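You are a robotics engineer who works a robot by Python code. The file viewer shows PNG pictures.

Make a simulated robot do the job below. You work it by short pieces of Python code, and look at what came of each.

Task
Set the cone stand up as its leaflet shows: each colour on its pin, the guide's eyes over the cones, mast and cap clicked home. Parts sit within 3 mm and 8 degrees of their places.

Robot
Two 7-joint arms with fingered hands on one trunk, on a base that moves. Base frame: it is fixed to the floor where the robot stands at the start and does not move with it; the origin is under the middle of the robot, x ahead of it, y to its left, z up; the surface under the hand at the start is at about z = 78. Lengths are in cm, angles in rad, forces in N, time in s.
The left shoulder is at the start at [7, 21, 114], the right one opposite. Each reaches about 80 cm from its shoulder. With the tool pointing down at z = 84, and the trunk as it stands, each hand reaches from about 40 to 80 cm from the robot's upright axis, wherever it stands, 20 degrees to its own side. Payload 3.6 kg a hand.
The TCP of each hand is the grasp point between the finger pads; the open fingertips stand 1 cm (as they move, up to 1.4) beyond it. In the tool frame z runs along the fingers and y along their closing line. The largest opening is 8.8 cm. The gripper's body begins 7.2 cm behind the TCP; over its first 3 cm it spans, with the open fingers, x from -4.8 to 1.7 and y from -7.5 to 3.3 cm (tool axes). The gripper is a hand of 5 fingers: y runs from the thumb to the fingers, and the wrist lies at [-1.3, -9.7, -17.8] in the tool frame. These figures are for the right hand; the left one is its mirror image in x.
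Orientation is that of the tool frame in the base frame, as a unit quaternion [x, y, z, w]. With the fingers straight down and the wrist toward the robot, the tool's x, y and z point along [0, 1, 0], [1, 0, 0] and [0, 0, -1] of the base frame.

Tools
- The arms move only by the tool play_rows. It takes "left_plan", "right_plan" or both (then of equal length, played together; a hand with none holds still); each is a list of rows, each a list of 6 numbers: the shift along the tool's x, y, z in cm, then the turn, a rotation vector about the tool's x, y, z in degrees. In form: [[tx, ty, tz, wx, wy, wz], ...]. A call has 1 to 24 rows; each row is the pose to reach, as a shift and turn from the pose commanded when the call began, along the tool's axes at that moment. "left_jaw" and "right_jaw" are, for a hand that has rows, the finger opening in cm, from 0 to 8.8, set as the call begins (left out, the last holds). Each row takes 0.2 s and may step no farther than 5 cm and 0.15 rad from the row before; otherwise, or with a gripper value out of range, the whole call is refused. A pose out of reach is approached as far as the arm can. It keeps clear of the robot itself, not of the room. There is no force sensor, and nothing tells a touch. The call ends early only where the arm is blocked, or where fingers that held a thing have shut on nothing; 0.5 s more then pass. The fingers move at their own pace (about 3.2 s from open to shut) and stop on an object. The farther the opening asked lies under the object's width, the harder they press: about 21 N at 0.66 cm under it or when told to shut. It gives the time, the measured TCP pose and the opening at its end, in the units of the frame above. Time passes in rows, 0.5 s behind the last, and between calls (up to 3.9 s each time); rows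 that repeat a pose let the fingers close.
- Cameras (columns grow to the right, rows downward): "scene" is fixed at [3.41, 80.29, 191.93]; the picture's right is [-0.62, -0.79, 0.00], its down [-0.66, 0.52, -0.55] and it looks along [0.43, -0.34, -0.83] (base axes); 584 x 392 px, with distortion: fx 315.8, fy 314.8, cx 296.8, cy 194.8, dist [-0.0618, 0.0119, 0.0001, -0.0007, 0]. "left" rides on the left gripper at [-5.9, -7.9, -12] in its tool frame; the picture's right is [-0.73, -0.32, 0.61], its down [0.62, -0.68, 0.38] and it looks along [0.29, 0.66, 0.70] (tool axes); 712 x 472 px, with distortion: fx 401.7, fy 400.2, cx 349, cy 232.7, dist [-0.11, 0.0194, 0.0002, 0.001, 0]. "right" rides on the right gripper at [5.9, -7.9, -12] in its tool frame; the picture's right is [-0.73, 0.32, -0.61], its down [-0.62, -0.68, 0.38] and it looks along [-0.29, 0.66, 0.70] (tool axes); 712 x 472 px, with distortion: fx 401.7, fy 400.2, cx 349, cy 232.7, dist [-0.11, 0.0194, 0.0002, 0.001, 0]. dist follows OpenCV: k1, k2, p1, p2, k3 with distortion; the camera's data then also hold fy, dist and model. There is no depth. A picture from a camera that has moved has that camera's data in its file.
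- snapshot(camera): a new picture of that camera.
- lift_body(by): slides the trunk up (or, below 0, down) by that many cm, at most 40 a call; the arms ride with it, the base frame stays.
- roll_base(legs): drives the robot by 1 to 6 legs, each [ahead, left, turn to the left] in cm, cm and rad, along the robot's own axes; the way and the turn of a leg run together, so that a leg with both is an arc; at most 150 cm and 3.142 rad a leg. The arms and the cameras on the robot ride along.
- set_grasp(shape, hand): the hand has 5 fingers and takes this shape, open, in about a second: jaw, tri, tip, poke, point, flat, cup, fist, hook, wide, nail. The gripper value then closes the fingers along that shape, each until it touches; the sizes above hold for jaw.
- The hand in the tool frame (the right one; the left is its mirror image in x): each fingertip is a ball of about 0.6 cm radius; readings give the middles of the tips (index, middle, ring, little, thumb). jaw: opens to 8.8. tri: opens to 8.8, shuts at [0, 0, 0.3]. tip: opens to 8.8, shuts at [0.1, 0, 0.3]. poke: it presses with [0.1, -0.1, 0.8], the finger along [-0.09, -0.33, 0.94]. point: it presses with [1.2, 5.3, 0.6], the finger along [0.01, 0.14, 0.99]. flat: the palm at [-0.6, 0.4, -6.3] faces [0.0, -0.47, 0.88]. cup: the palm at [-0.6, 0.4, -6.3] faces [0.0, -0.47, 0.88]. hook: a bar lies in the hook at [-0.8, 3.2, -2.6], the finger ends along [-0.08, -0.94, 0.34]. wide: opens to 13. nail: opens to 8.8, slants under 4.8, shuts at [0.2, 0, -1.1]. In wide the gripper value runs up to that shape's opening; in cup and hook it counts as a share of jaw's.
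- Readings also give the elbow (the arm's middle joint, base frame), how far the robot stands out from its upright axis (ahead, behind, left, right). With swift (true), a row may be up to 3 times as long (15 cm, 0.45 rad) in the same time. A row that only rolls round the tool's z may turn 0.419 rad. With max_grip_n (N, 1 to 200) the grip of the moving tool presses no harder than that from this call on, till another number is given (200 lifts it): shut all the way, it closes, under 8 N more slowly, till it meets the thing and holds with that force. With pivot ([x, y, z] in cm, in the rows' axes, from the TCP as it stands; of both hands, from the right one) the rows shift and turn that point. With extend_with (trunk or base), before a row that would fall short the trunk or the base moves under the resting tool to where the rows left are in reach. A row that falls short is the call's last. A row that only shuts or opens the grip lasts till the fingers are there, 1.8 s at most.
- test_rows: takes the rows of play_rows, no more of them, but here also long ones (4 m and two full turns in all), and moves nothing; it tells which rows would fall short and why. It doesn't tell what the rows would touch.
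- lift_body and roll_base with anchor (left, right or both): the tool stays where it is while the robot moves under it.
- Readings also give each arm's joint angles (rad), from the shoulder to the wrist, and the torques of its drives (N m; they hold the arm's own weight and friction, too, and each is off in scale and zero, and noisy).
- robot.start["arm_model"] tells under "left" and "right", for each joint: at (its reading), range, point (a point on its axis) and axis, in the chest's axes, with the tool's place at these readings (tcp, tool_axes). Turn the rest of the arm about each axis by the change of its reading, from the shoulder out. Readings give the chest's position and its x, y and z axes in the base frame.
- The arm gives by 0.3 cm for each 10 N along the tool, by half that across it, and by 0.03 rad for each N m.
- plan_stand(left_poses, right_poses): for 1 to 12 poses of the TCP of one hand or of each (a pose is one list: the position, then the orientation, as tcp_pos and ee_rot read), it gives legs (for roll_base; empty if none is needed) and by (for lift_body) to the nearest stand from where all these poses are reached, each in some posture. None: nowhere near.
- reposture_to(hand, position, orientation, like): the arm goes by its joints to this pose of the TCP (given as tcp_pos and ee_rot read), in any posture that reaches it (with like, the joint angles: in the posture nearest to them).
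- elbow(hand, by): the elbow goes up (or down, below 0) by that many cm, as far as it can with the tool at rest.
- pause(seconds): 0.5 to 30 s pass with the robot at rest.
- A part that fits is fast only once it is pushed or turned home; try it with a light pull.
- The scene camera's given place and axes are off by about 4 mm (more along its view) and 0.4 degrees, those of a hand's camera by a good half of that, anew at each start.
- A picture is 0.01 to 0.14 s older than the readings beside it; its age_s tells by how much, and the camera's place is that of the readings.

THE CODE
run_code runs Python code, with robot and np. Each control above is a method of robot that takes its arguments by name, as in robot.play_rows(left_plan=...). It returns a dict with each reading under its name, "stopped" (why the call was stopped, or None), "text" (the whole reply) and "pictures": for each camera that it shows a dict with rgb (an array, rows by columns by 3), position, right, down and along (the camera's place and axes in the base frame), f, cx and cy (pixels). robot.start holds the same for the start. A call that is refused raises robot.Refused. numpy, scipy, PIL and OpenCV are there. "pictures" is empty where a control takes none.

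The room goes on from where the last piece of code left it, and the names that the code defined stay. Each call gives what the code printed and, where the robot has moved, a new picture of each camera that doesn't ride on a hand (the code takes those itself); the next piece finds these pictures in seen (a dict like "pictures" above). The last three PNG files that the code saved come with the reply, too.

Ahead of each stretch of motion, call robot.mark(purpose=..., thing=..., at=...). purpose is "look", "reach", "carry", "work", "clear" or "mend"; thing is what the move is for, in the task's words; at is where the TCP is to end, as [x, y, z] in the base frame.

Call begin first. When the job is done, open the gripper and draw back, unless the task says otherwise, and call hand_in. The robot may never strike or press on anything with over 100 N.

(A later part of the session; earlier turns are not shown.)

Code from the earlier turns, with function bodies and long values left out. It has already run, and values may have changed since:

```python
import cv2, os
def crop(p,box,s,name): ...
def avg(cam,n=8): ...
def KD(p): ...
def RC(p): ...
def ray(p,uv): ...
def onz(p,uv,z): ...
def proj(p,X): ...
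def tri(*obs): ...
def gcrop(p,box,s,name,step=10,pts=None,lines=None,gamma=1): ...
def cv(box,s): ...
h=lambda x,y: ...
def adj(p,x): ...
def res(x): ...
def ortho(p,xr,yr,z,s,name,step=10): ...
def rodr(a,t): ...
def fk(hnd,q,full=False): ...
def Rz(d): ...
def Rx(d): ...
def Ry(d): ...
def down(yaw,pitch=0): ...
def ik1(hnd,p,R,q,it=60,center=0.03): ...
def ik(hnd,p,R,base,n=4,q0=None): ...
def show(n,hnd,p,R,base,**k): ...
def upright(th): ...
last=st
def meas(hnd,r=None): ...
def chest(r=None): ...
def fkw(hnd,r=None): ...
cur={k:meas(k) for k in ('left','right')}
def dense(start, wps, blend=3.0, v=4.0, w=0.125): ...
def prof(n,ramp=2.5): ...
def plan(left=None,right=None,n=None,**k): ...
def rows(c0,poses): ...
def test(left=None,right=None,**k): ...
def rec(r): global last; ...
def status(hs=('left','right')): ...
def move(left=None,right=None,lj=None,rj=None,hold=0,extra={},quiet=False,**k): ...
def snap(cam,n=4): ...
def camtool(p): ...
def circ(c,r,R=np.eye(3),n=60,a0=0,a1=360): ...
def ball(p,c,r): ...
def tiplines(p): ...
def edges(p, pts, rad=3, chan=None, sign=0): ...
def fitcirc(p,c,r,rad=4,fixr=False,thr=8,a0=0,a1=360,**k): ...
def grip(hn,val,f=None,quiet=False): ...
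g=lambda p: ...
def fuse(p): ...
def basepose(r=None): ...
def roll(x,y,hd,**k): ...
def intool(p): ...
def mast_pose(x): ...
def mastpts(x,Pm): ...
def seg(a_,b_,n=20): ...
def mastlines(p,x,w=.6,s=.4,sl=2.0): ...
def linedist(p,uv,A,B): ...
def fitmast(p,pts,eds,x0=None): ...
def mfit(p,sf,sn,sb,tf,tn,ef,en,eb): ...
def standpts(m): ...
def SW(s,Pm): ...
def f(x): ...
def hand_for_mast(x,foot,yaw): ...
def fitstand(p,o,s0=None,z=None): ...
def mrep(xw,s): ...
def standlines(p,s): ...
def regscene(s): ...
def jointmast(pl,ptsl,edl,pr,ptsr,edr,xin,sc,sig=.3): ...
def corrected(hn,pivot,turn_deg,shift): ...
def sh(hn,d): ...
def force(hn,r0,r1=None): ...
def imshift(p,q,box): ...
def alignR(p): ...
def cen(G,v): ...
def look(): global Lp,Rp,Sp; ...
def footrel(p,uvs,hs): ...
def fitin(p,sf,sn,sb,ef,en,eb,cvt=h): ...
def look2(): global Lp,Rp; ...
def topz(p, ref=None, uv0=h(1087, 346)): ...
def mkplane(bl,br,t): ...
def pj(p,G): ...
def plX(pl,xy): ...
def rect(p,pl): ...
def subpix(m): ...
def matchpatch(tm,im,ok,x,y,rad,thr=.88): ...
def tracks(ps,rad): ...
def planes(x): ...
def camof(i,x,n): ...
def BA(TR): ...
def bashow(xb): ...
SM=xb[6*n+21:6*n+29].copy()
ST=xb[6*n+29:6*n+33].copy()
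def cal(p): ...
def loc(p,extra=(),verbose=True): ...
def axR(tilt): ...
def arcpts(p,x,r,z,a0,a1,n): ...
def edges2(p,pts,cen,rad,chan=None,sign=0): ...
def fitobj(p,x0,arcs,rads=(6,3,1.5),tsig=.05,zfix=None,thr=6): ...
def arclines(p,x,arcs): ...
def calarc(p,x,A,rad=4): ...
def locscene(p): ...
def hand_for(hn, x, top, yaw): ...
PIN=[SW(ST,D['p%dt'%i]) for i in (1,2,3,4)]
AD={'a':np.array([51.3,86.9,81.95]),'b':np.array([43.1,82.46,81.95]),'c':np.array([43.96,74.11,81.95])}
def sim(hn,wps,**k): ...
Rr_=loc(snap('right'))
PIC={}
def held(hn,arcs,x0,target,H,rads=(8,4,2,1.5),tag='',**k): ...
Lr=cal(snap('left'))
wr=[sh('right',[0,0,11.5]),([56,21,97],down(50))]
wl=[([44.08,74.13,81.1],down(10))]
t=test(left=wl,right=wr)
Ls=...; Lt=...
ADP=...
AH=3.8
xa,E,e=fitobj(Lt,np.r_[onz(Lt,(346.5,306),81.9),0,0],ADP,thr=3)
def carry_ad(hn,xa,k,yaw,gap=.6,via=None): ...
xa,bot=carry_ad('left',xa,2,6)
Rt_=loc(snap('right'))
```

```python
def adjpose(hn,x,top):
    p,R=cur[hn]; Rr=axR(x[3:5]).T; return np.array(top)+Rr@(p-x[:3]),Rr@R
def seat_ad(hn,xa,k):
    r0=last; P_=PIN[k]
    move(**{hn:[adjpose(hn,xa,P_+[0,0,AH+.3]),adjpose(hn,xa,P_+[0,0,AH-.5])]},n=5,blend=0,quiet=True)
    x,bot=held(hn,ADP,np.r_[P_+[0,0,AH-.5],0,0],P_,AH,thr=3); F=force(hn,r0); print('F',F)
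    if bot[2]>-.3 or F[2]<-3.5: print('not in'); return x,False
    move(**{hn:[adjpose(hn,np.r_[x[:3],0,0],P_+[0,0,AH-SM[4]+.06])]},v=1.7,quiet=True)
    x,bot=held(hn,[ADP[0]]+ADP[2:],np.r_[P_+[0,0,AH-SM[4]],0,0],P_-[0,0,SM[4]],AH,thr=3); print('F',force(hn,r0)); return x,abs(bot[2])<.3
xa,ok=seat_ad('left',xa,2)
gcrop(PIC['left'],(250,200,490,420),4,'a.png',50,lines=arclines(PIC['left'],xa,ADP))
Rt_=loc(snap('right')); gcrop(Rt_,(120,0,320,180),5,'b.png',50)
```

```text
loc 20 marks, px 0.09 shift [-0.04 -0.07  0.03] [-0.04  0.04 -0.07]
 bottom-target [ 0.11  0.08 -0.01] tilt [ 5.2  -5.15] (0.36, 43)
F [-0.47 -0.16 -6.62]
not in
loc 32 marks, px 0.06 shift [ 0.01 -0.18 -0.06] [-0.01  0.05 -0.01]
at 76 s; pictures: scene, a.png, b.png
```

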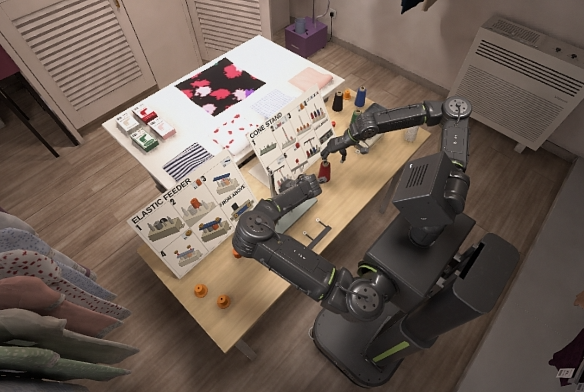

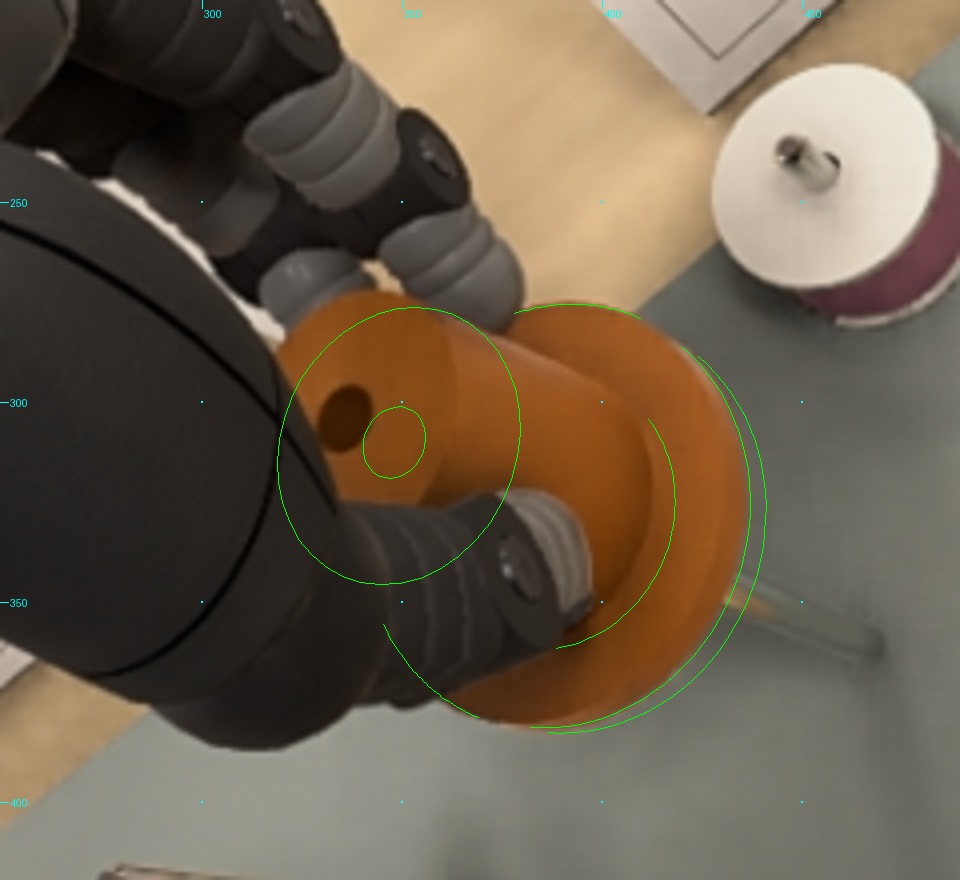

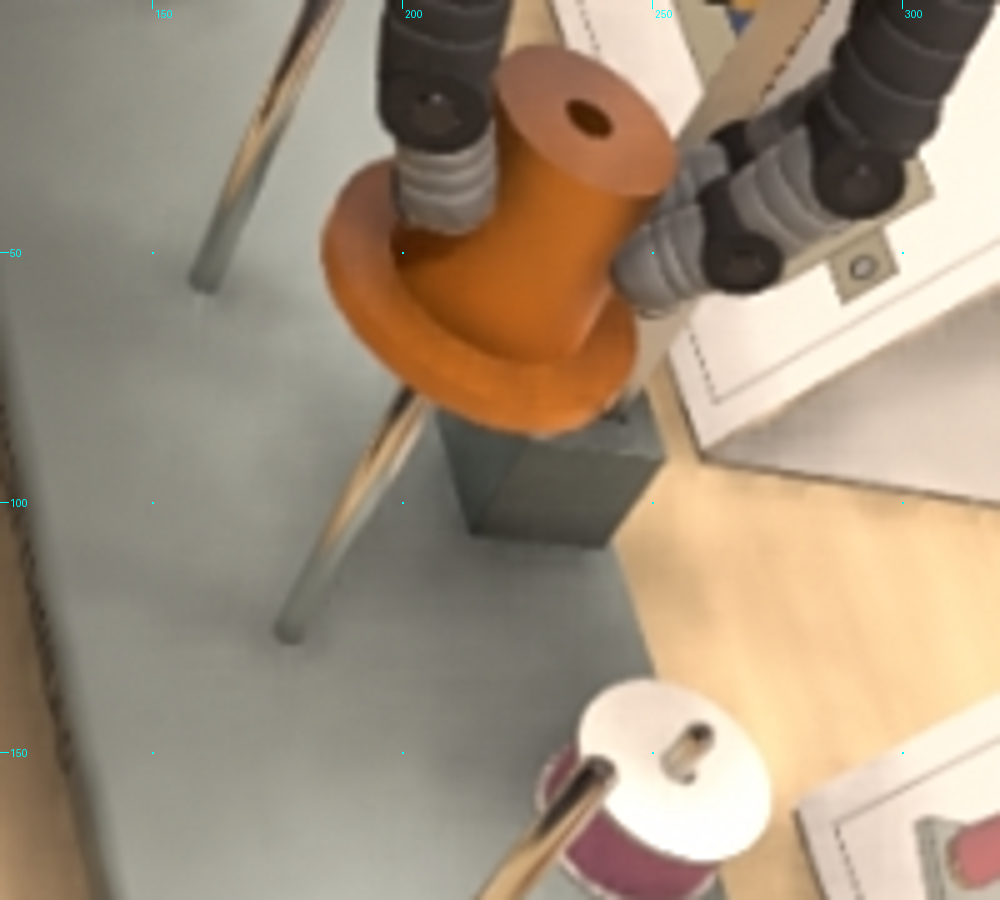

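```python
def findhole(p,uv,rad=22,r=7.5):
    G_=cv2.GaussianBlur(p['rgb'][...,0].astype(np.float32),(0,0),1); k=int(r*1.9); yy,xx=np.mgrid[-k:k+1,-k:k+1]; tm=(np.hypot(xx,yy)>r).astype(np.float32)
    x0,y0=int(uv[0]),int(uv[1]); m=cv2.matchTemplate(G_[y0-rad-k:y0+rad+k+1,x0-rad-k:x0+rad+k+1],tm,cv2.TM_CCOEFF_NORMED); return np.array(cv2.minMaxLoc(m)[3])+[x0-rad,y0-rad]
def fitad(p,top,r=7.5):
    uv=findhole(p,pj(p,np.array(top)),r=r); best=None
    for dz in (0,.5):
        o=fitobj(p,np.r_[onz(p,uv.astype(float),top[2]+dz),0,0],ADP,rads=(4,2,1.5),thr=3)
        if best is None or o[2][1]>best[2][1]: best=o
    return best
pL=PIC['left']
x,E,e=fitad(pL,PIN[2]+[0,0,AH]); print((x[:3]-AH*axR(x[3:])[:,2]-PIN[2]).round(3),np.degrees(x[3:]),e)
x2,E,e=fitobj(Rt_,x,ADP,rads=(3,1.5),thr=3); print((x2[:3]-AH*axR(x2[3:])[:,2]-PIN[2]).round(3),np.degrees(x2[3:]),e)
def pinsil(p,k,r=.3):
    d=PIN[k]-p['position']; s=np.cross(d,[0,0,1]);s/=np.linalg.norm(s)
    return [pj(p,seg(PIN[k]+q*s*r,PIN[k]+q*s*r-[0,0,SM[4]])) for q in (1,-1)]+[pj(p,circ(PIN[k]-[0,0,SM[4]],r)),pj(p,circ(PIN[k],.18))]
gcrop(pL,(280,260,500,440),6,'a.png',50,lines=arclines(pL,x,ADP)+pinsil(pL,2)+pinsil(pL,1))
gcrop(Rt_,(150,0,270,140),8,'b.png',50,lines=arclines(Rt_,x,ADP)+pinsil(Rt_,2))
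gcrop(Rr_,(110,330,240,410),9,'c.png',50,lines=pinsil(Rr_,2))
```

```text
[0.12 0.12 0.1 ] [0.11 1.24] (0.11, 131)
[0.16 0.08 0.1 ] [-0.12  1.13] (0.12, 172)
at 76 s; pictures: a.png, b.png, c.png
```

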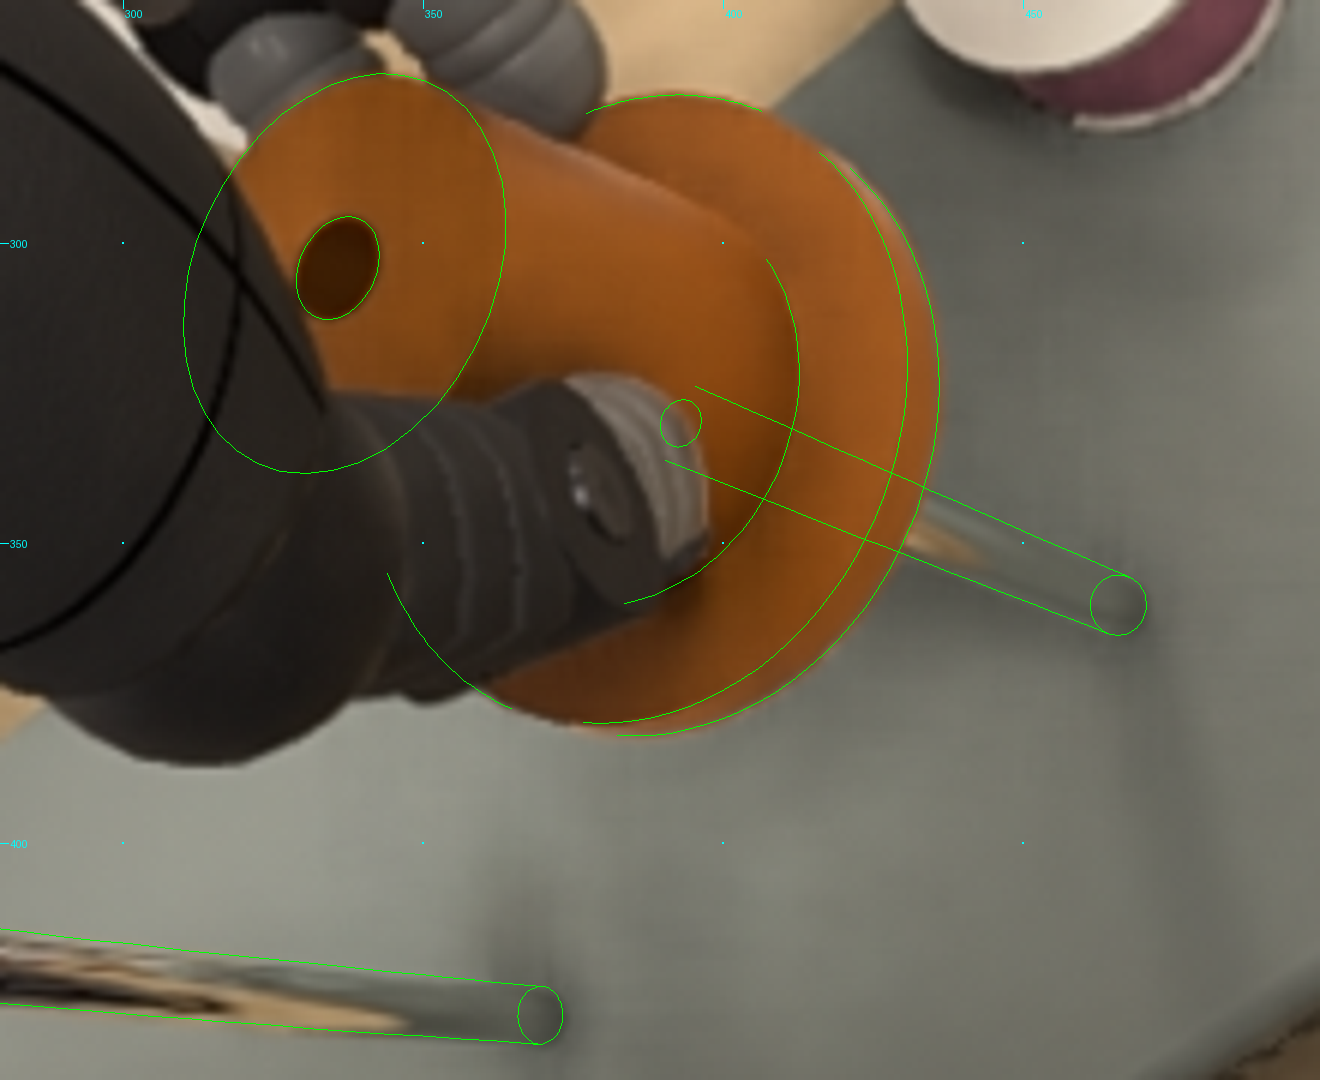

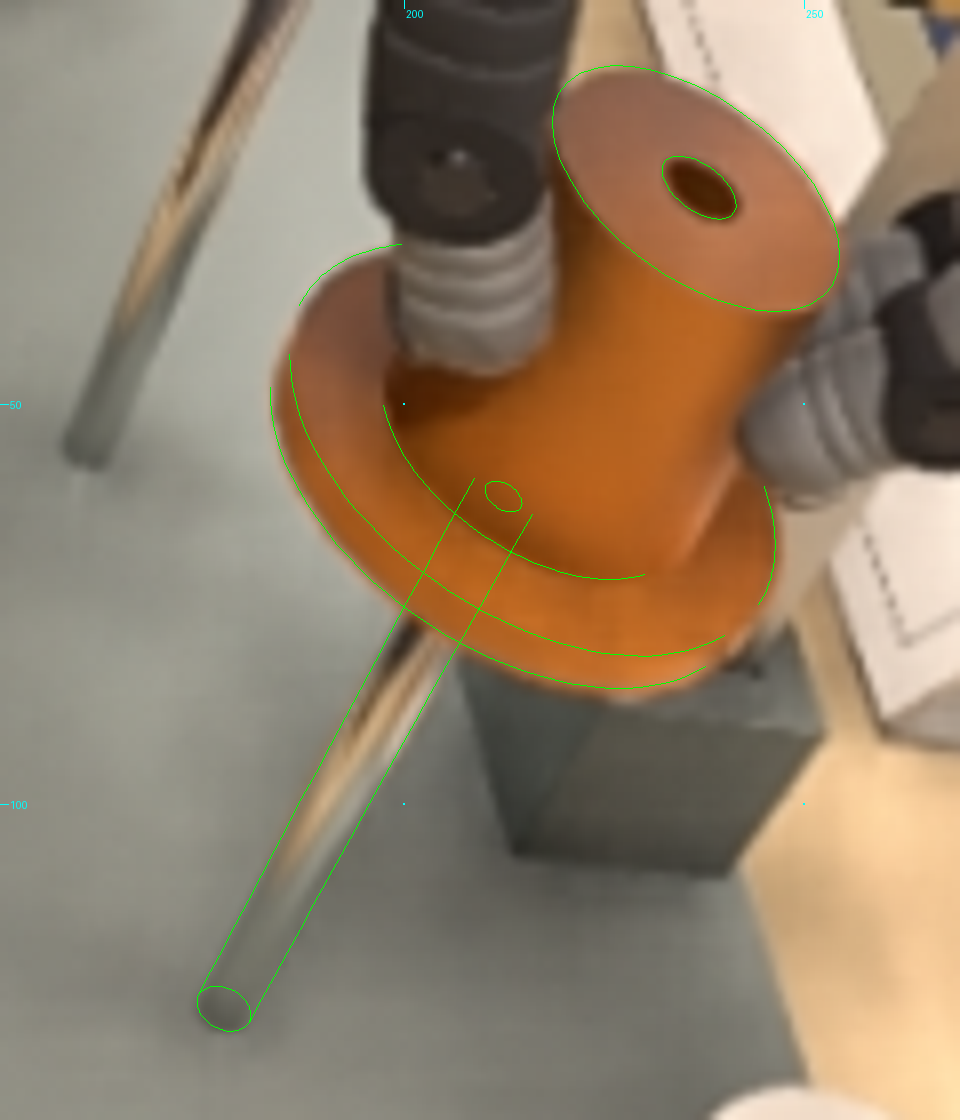

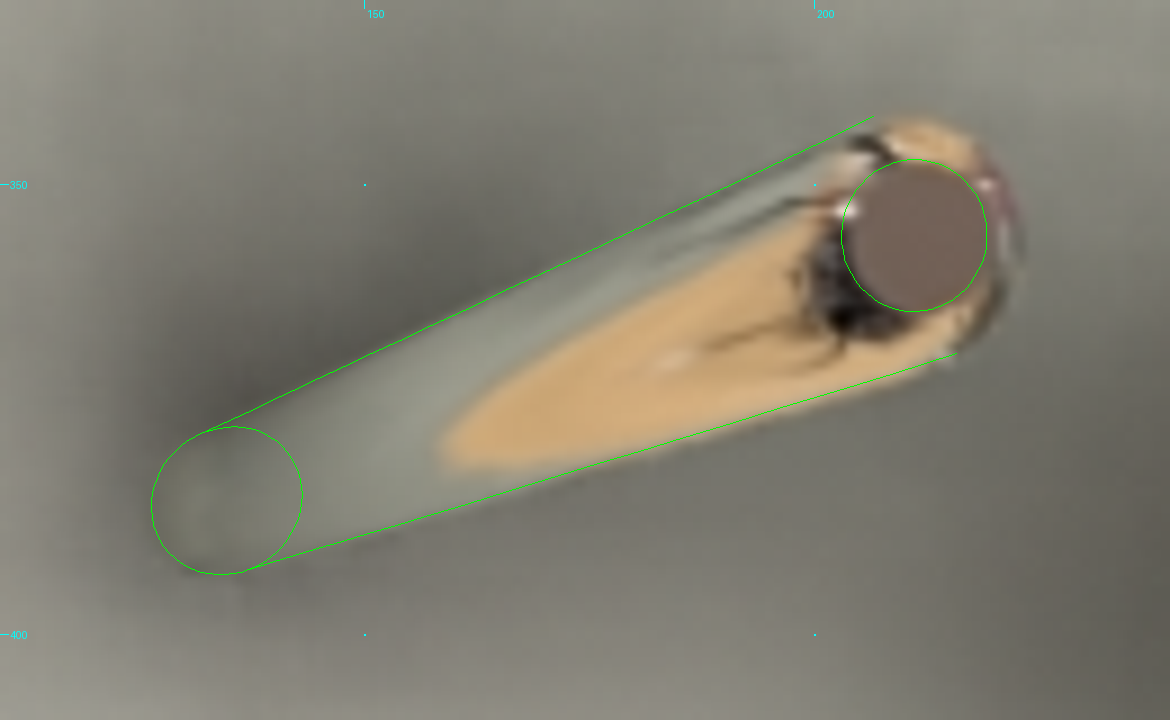

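```python
AH=3.88
def heldad(hn,k,dz,both=True):
    p=loc(snap(hn),verbose=False); PIC[hn]=p; x,E,e=fitad(p,PIN[k]+[0,0,AH+dz]); bot=x[:3]-AH*axR(x[3:])[:,2]-PIN[k]
    print(' own',bot.round(3),np.degrees(x[3:]),e,end=' ')
    if both:
        o='left' if hn=='right' else 'right'; q=loc(snap(o),verbose=False); PIC[o]=q; uv=pj(q,x[:3]-[0,0,2])
        if 20<uv[0]<690 and 15<uv[1]<455:
            x2,E,e2=fitobj(q,x,ADP,rads=(3,1.5),thr=3); b2=x2[:3]-AH*axR(x2[3:])[:,2]-PIN[k]; print('| other',b2.round(3),e2,end=' ')
            if e2[1]>110 and np.linalg.norm(b2-bot)<.2: x[:3]+=(b2-bot)/2; bot=(bot+b2)/2
    print('| cmd',cur[hn][0]); return x,bot
move(left=[sh('left',[-.14,-.1,.45])],n=3,quiet=True)
xa,bot=heldad('left',2,0); status(['left'])
```

```text
own [0.05 0.08 0.07] [-2.07  0.06] (0.1, 137) | other [0.09 0.03 0.08] (0.13, 177) | cmd [56.33 40.98 91.  ]
left cmd [56.33 40.98 91.  ] meas-cmd [0.08 0.21 0.11] [0.04 0.04 0.16] fk-cmd [-0.11 -0.01  0.2 ] [ 0.14 -0.04  0.17] open 2.16
  q [1.817, 0.307, -2.004, 1.902, 0.97, -1.185, 1.765] tau [11.23, 0.7, 5.93, -0.96, -0.37, -0.01, -0.07] elbow [37.95, 67.08, 119.8]
  tips [[-0.76, 1.36, 0.13], [0.74, 1.65, 0.3], [2.14, -0.45, -5.45], [3.0, -0.46, -5.98], [-0.02, -1.6, 0.18]]
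t 77.2 base [6.28, 34.3, 0.15] chest [6.3, 34.15, 113.97]
at 77 s; pictures: scene
```

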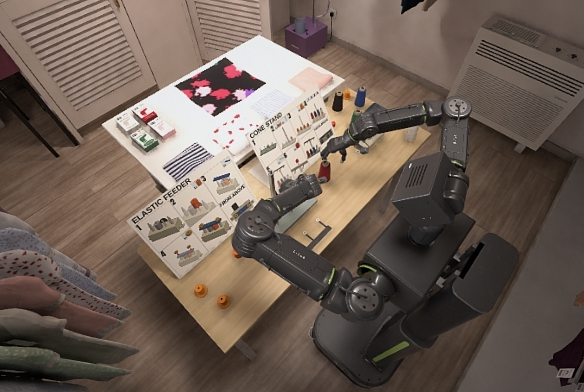

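```python
r0=last
move(left=[sh('left',[-.08,-.06,0]),sh('left',[-.08,-.06,-.35])],n=4,blend=0,quiet=True)
xa,bot=heldad('left',2,-.2); print(force('left',r0))
```

```text
own [-0.14 -0.1  -0.2 ] [-1.04  0.64] (0.1, 142) | other [-0.1  -0.15 -0.21] (0.13, 175) | cmd [56.25 40.92 90.65]
[ 1.33 -0.38 -2.18]
at 78 s; pictures: scene
```

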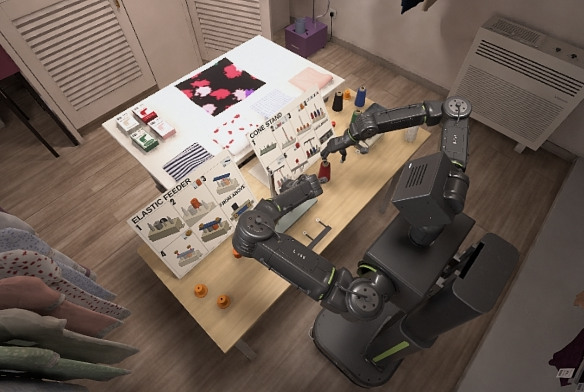

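```python
move(left=[sh('left',[0.04,0.04,-.6])],n=3,quiet=True)
xa,bot=heldad('left',2,-.6); F=force('left',r0); print(F)
if bot[2]<-.65:
    move(left=[sh('left',[0,0,-SM[4]-bot[2]+.05])],v=1.7,quiet=True)
    x,bot=held('left',[ADP[0]]+ADP[2:],np.r_[PIN[2]+[0,0,AH-SM[4]],0,0],PIN[2]-[0,0,SM[4]],AH,thr=3); print('F',force('left',r0))
    PIC['right']=loc(snap('right'))
gcrop(PIC['left'],(250,200,490,420),4,'a.png',50)
gcrop(PIC['right'],(120,0,320,180),5,'b.png',50)
```

```text
own [-0.07 -0.04 -0.86] [-1.76  1.39] (0.1, 148) | other [-0.04 -0.13 -0.83] (0.14, 171) | cmd [56.29 40.96 90.05]
[ 1.22 -0.24 -1.48]
loc 5 marks, px 0.09 shift [ 0.02 -0.08 -0.01] [-0.01  0.01 -0.05]
 bottom-target [-0.15 -0.02  0.18] tilt [-0.1   0.04] (0.17, 88)
F [-0.04  0.35 -1.22]
loc 35 marks, px 0.07 shift [ 0.01 -0.17 -0.07] [-0.01  0.05 -0.02]
at 81 s; pictures: scene, a.png, b.png
```

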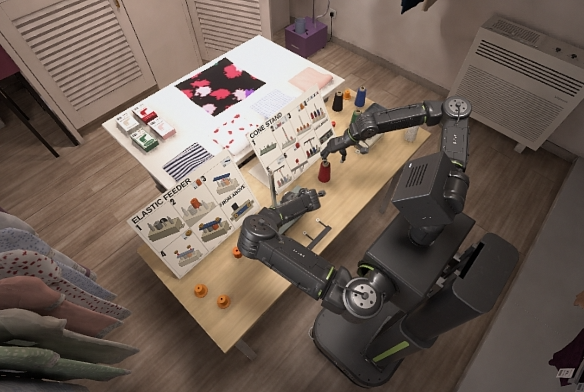

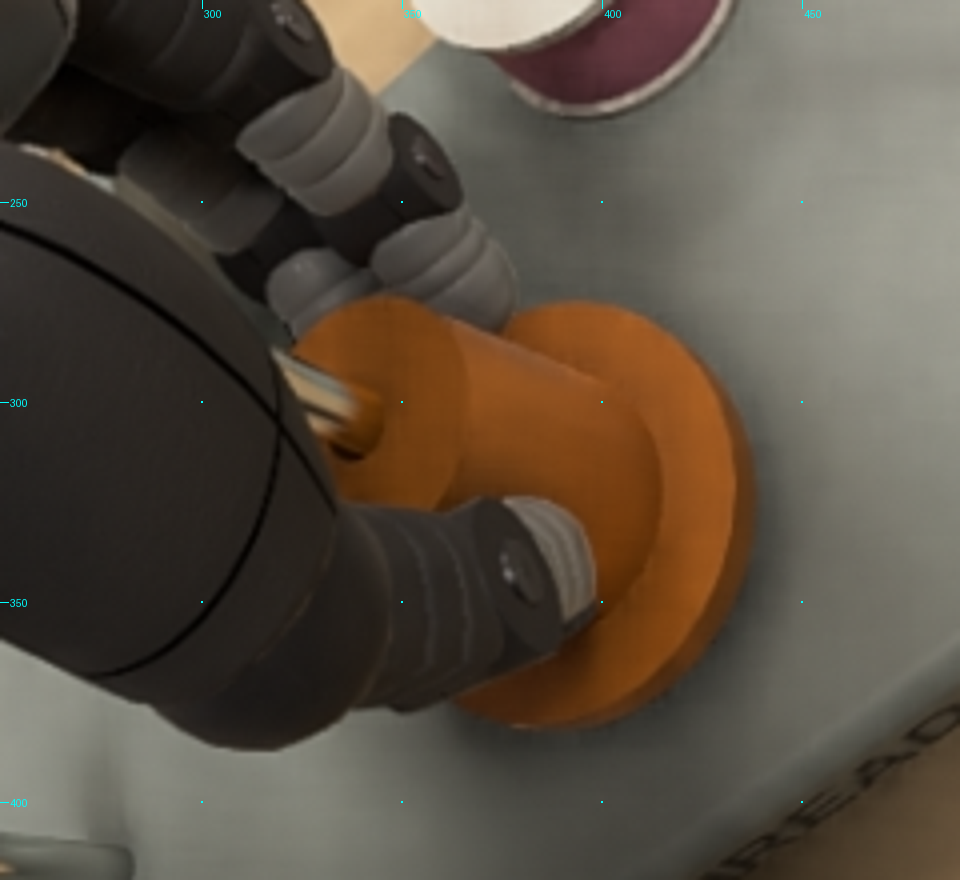

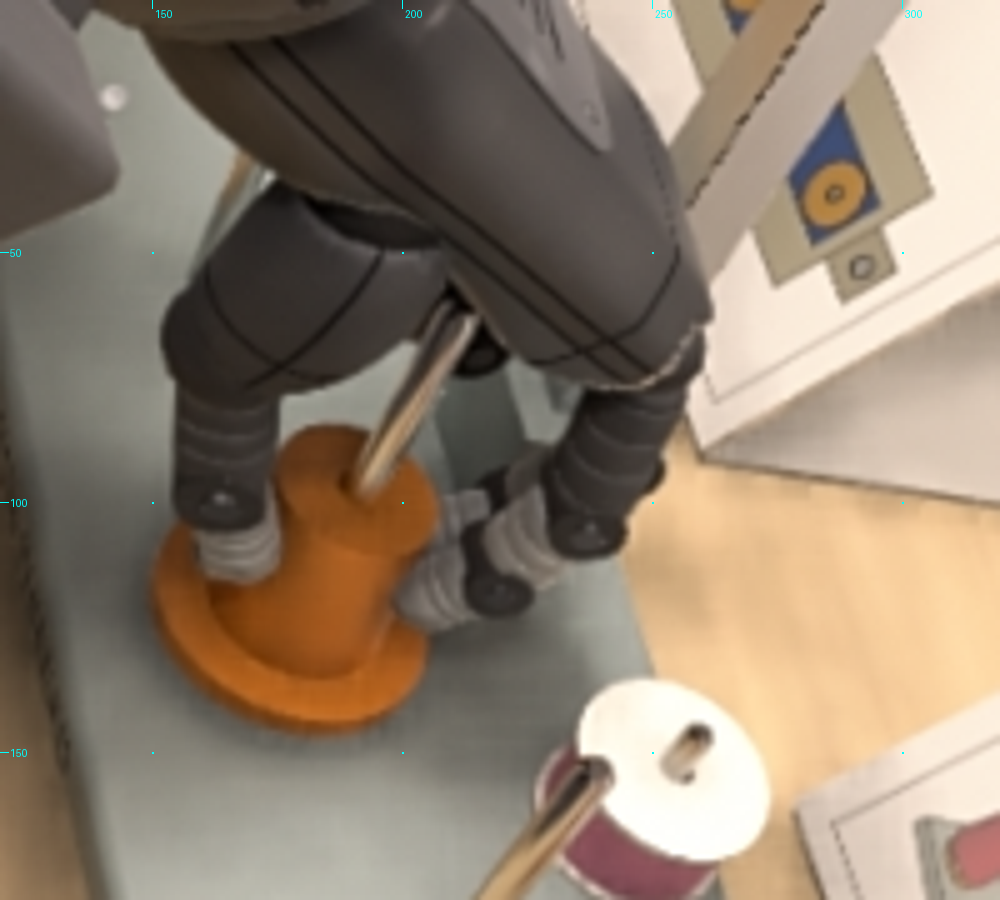

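```python
BIAS=np.array([-.05,-.04,0])
AD['b']=onz(Lr,h(629,810),81.95); print(AD['b'])
def fetch_ad(hn,pos,yaw,off):
    tgt=np.r_[pos[:2]+off,81.05]; p,R=cur[hn]
    w=[(p+[0,0,10],R),(np.r_[tgt[:2],91],down(yaw)),(tgt,down(yaw))]
    t=test(**{hn:w},blend=2.5)
    if 'every row is in reach' not in t['text']: return None
    robot.mark(purpose='clear',thing='adapter',at=[float(v) for v in w[0][0]])
    grip(hn,4.4,quiet=True)
    robot.mark(purpose='reach',thing='adapter',at=[float(v) for v in tgt])
    move(**{hn:w},blend=2.5,quiet=True)
    p=cal(snap(hn)); x,E,e=fitad(p,pos); d=x[:3]-meas(hn)[0]; print('adapter - tcp',d,e)
    if np.linalg.norm(d[:2])>.5: PIC[hn]=p; return None
    grip(hn,0,8)
    p=cal(snap(hn)); x,E,e=fitad(p,x[:3]); print(x[:3],np.degrees(x[3:]),e); PIC[hn]=p; return x
def carry_ad(hn,xa,k,yaw,gap=.45,via=None):
    hb=hand_for(hn,xa,PIN[k]+BIAS+[0,0,AH+gap],yaw); p,R=cur[hn]
    w=[(p+[0,0,7],R),(p*.55+hb[0]*.45,hb[1]),(hb[0]+[0,0,2.5],hb[1]),hb]; w[1][0][2]=hb[0][2]+3
    if via is not None: w=via+w[2:]
    t=test(**{hn:w},blend=2)
    if 'every row is in reach' not in t['text']: return None,None
    robot.mark(purpose='carry',thing='adapter',at=[float(v) for v in hb[0]-[0,0,gap+8.37]])
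    move(**{hn:w},blend=2,quiet=True)
    return heldad(hn,k,gap)
xa=fetch_ad('left',AD['b'],12,[.1,.1])
if xa is not None: xa,bot=carry_ad('left',xa,1,10)
gcrop(PIC['left'],(0,0,712,472),2,'a.png',50,lines=arclines(PIC['left'],xa,ADP)+pinsil(PIC['left'],1))
```

```text
[43.07 82.47 81.95]
18 rows: every row is in reach
left fingertips at the last pose, as now bent (base frame): [[44.3, 82.2, 81.0], [44.4, 83.6, 80.9], [42.1, 84.5, 86.7], [41.8, 85.4, 87.1], [41.3, 82.2, 81.0]]
adapter - tcp [ 0.09 -0.09  0.64] (0.09, 170)
left cmd [43.17 82.57 81.05] meas-cmd [-0.26  0.09  0.33] [ 0.02 -0.16  0.5 ] fk-cmd [-0.58 -0.28  0.3 ] [ 0.08 -0.11  0.41] open 2.03
  q [1.747, 1.58, -2.248, 1.99, 0.796, -0.611, 0.901] tau [4.91, -2.09, 5.74, 0.94, -0.17, 0.22, 0.0] elbow [7.43, 86.87, 112.34]
  tips [[-0.82, 1.43, 0.39], [0.71, 1.41, 0.27], [1.97, -0.55, -5.09], [2.93, -0.58, -5.54], [-0.05, -1.75, 0.24]]
t 89.2 base [6.28, 34.3, 0.15] chest [6.25, 34.23, 113.83]
[42.98 82.59 82.05] [0.46 1.03] (0.1, 164)
14 rows: every row is in reach
left fingertips at the last pose, as now bent (base frame): [[57.0, 48.8, 91.3], [56.8, 50.3, 91.3], [54.4, 51.3, 96.7], [54.2, 52.3, 97.2], [53.7, 49.1, 91.4]]
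 own [ 0.45 -0.17  0.3 ] [ 0.09 -1.3 ] (0.1, 158) | cmd [55.51 49.3  91.44]
at 93 s; pictures: scene, a.png
```

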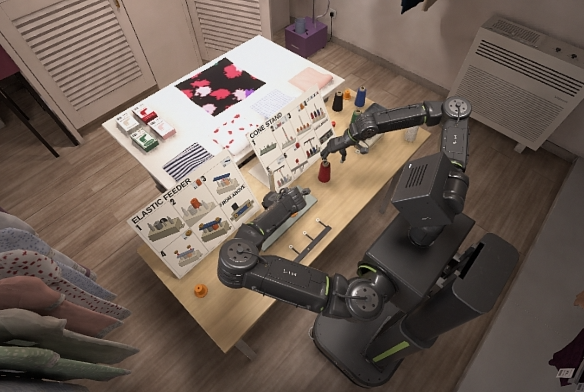

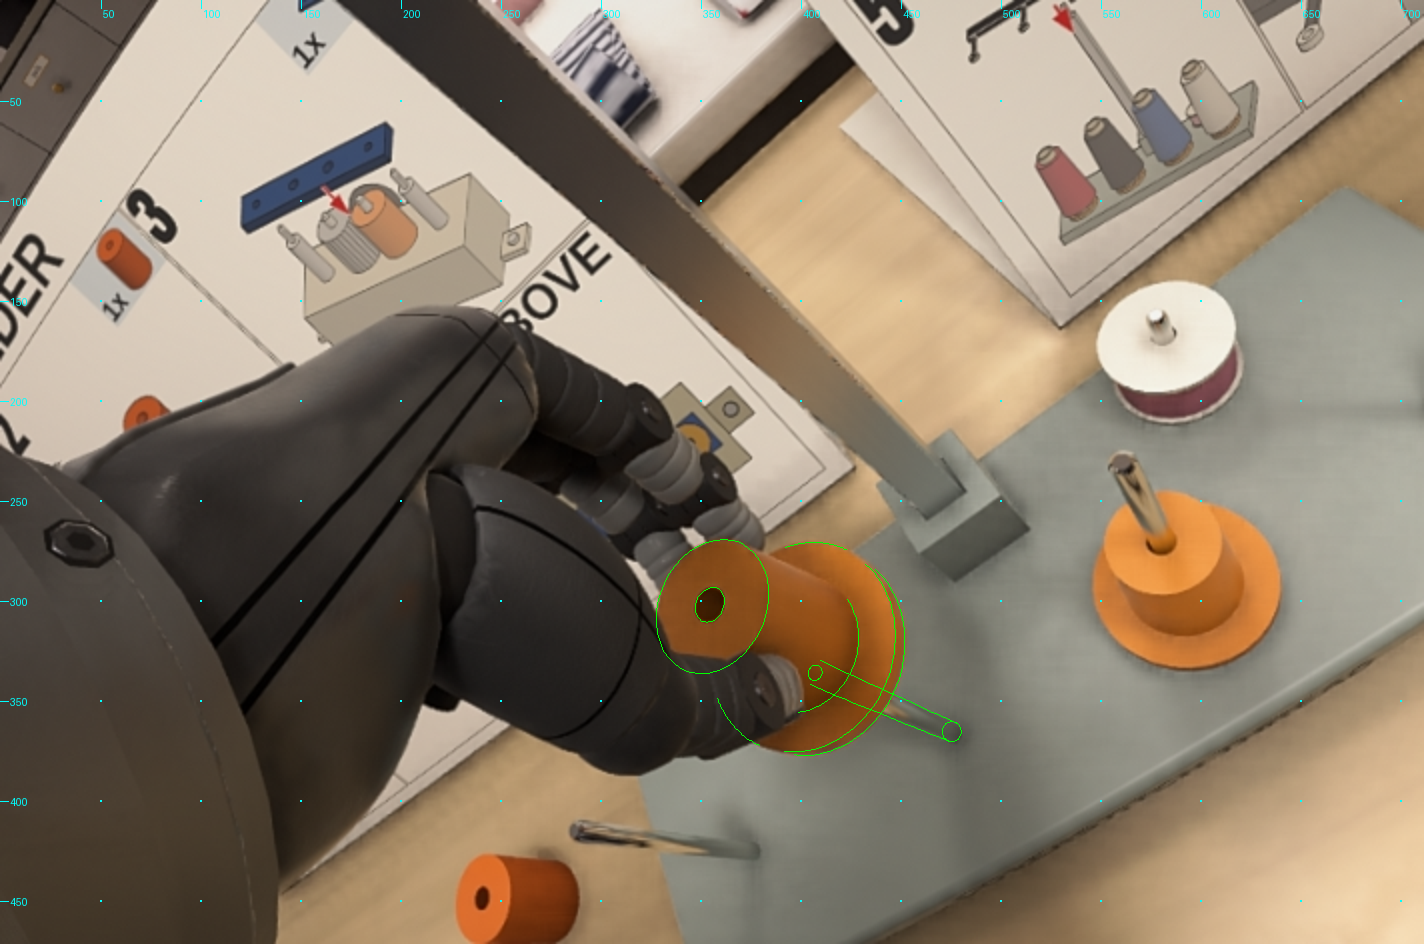

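```python
x3,E,e=fitobj(PIC['left'],np.r_[PIN[2]+[0,0,AH-SM[4]],0,0],[ADP[0]]+ADP[2:],rads=(4,2,1.5),thr=3,tsig=.002); print('seated 3',x3[:3]-PIN[2]+[0,0,SM[4]],e)
def seat_ad(hn,xa,bot,k,both=True):
    d=BIAS+[0,0,.22]-bot
    if np.linalg.norm(d[:2])>.09:
        move(**{hn:[sh(hn,d)]},n=3,quiet=True); xa,bot=heldad(hn,k,.22,both)
    r0=last; d=BIAS+[0,0,-.3]-bot
    if np.linalg.norm(d[:2])>.16: return xa,bot,False
    move(**{hn:[sh(hn,d*[1,1,0]),sh(hn,d)]},n=5,blend=0,quiet=True); xa,bot=heldad(hn,k,-.2,both); F=force(hn,r0); print('F',F)
    if bot[2]>-.12: print('not in'); return xa,bot,False
    return down_ad(hn,bot,k,r0)
def down_ad(hn,bot,k,r0):
    move(**{hn:[sh(hn,[0,0,-SM[4]-bot[2]+.0])]},v=1.7,quiet=True)
    x,bot=held(hn,[ADP[0]]+ADP[2:],np.r_[PIN[k]+BIAS+[0,0,AH-SM[4]+.1],0,0],PIN[k]-[0,0,SM[4]],AH,thr=3); print('F',force(hn,r0)); return x,bot,abs(bot[2])<.35
xa,bot,ok=seat_ad('left',xa,bot,1)
gcrop(PIC['left'],(250,200,490,420),4,'a.png',50,lines=arclines(PIC['left'],xa,ADP))
```

```text
seated 3 [-0.14  0.05  3.94] (0.11, 132)
 own [ 0.03 -0.03  0.23] [ 0.09 -1.25] (0.11, 155) | cmd [55.01 49.42 91.36]
 own [-0.15 -0.06 -0.21] [-1.27 -1.95] (0.1, 158) | cmd [54.93 49.41 90.83]
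F [-0.46 -0.02 -1.  ]
loc 9 marks, px 0.11 shift [ 0.01 -0.1   0.07] [ 0.04  0.01 -0.1 ]
 bottom-target [-0.17 -0.   -0.05] tilt [ 0.12 -0.09] (0.11, 105)
F [-2.03  0.86 -1.13]
at 97 s; pictures: scene, a.png
```

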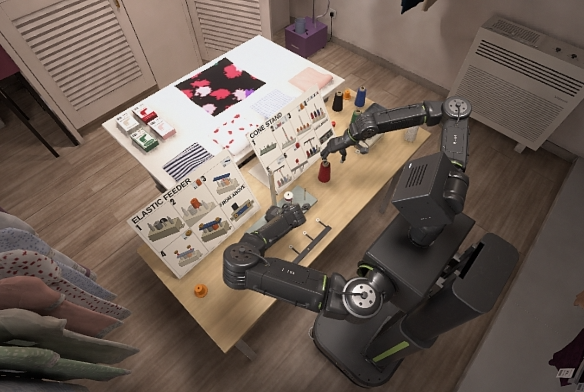

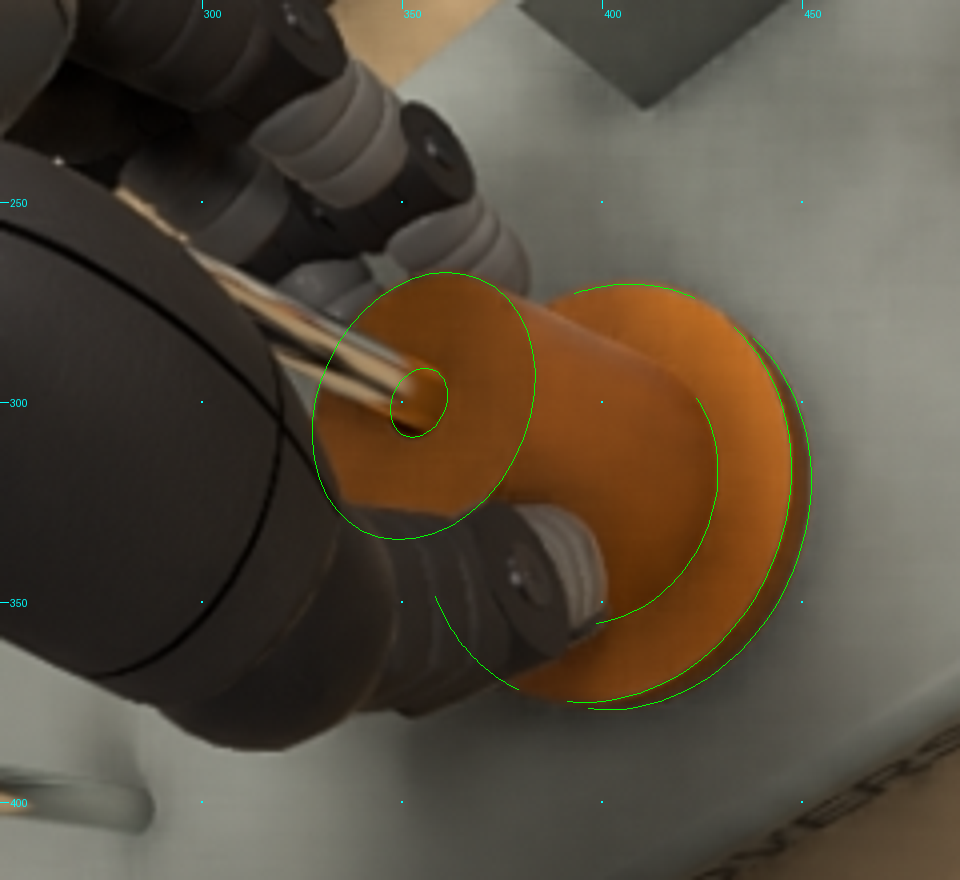

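```python
BIAS=np.array([-.07,-.03,0])
xa=fetch_ad('left',AD['a'],14,[.2,.0])
if xa is not None:
    xa[0]+=.25
    xa,bot=carry_ad('left',xa,0,10)
    xa,bot,ok=seat_ad('left',xa,bot,0)
gcrop(PIC['left'],(0,0,712,472),2,'a.png',50)
```

```text
17 rows: every row is in reach
left fingertips at the last pose, as now bent (base frame): [[52.9, 86.5, 80.8], [52.5, 88.0, 80.9], [50.4, 88.9, 86.7], [50.0, 89.8, 87.1], [49.5, 86.5, 80.9]]
adapter - tcp [0.11 0.16 0.93] (0.11, 161)
left cmd [51.5  86.9  81.05] meas-cmd [-0.22 -0.15 -0.08] [ 0.02 -0.16  0.22] fk-cmd [-0.37 -0.22  0.07] [ 0.15 -0.24  0.19] open 1.93
  q [1.67, 1.302, -2.18, 1.609, 1.075, -0.497, 0.768] tau [7.38, -1.43, 5.74, -0.18, -0.12, 0.27, -0.01] elbow [15.95, 86.34, 113.28]
  tips [[-0.71, 1.29, 0.32], [0.71, 1.57, 0.3], [2.1, -0.62, -5.1], [3.02, -0.68, -5.56], [-0.05, -1.69, 0.36]]
t 105.1 base [6.28, 34.3, 0.15] chest [6.34, 34.34, 113.73]
[51.34 87.1  81.91] [-0.78  0.26] (0.1, 148)
13 rows: every row is in reach
left fingertips at the last pose, as now bent (base frame): [[55.3, 56.7, 91.5], [55.3, 58.1, 91.5], [52.8, 59.0, 96.9], [52.6, 59.9, 97.4], [52.2, 56.8, 91.4]]
 own [-0.05  0.19  0.87] [0.54 0.67] (0.09, 150) | cmd [53.92 57.05 91.58]
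 own [-0.23  0.02  0.12] [1.31 0.28] (0.1, 147) | cmd [53.9  56.83 90.93]
at 111 s; pictures: scene, a.png
```

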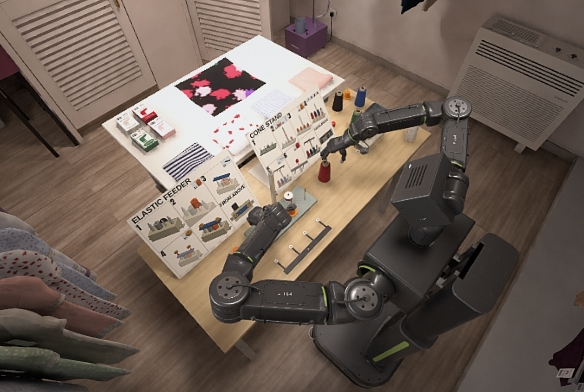

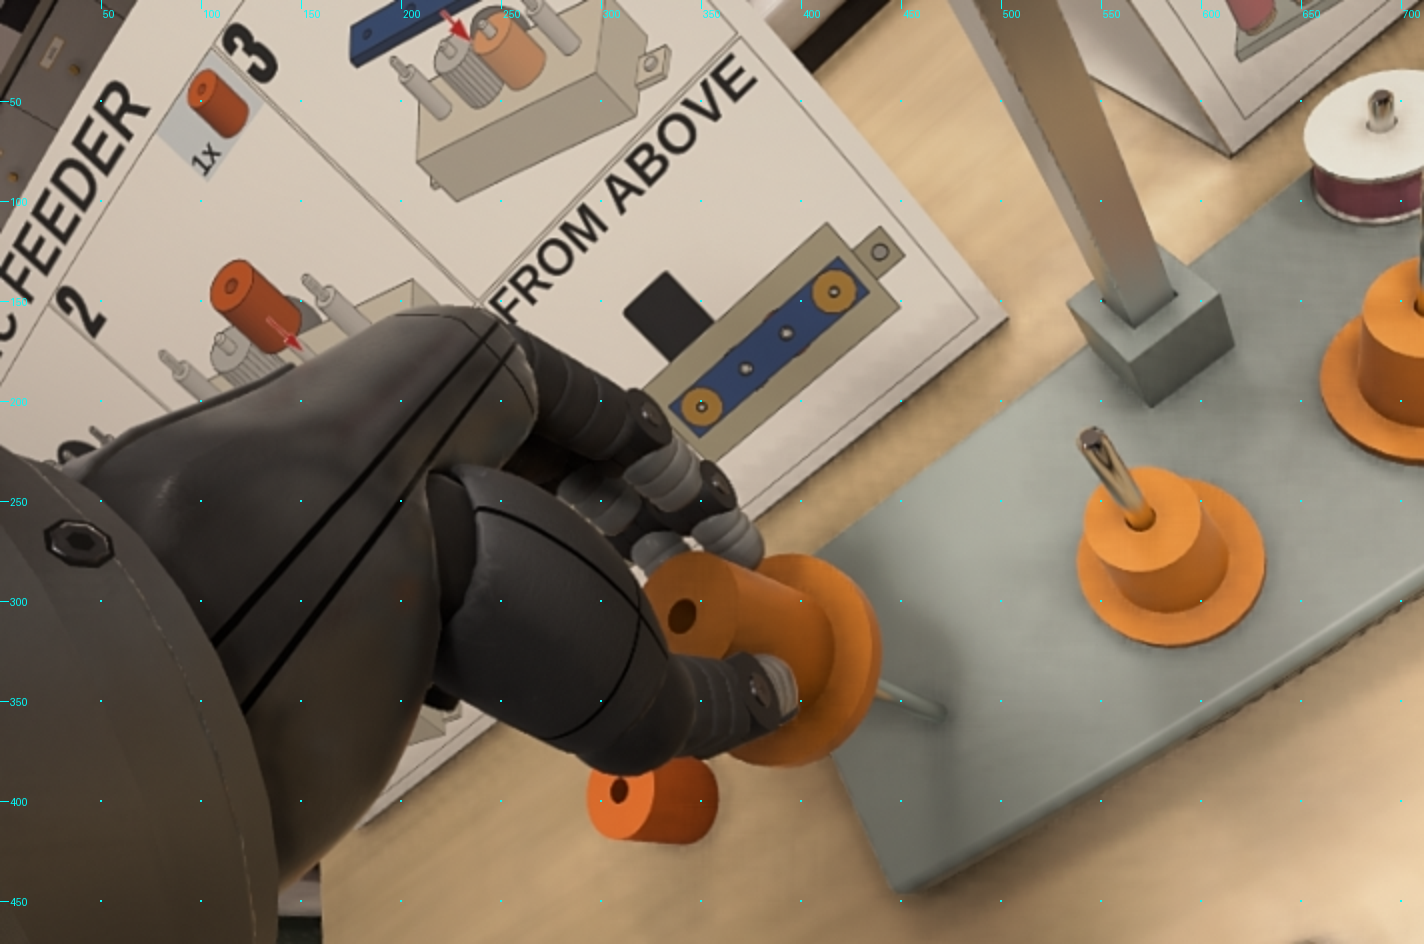

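```python
r0=last; d=np.array([.17,-.04,-.42])
move(left=[sh('left',d*[1,1,0]),sh('left',d)],n=5,blend=0,quiet=True); xa,bot=heldad('left',0,-.2,False); print('F',force('left',r0))
if bot[2]<-.12: xa,bot,ok=down_ad('left',bot,0,r0)
gcrop(PIC['left'],(250,200,490,420),4,'a.png',50,lines=arclines(PIC['left'],xa,ADP))
```

```text
own [-0.04 -0.07 -0.27] [1.48 0.29] (0.11, 144) | cmd [54.07 56.79 90.51]
F [ 1.68  0.1  -1.69]
loc 3 marks, px 0.11 shift [ 0.04 -0.11 -0.  ] [-0.03 -0.01 -0.03]
 bottom-target [-0.02 -0.03 -0.07] tilt [ 0.13 -0.08] (0.11, 96)
F [-0.42  0.11 -0.62]
at 114 s; pictures: scene, a.png
```

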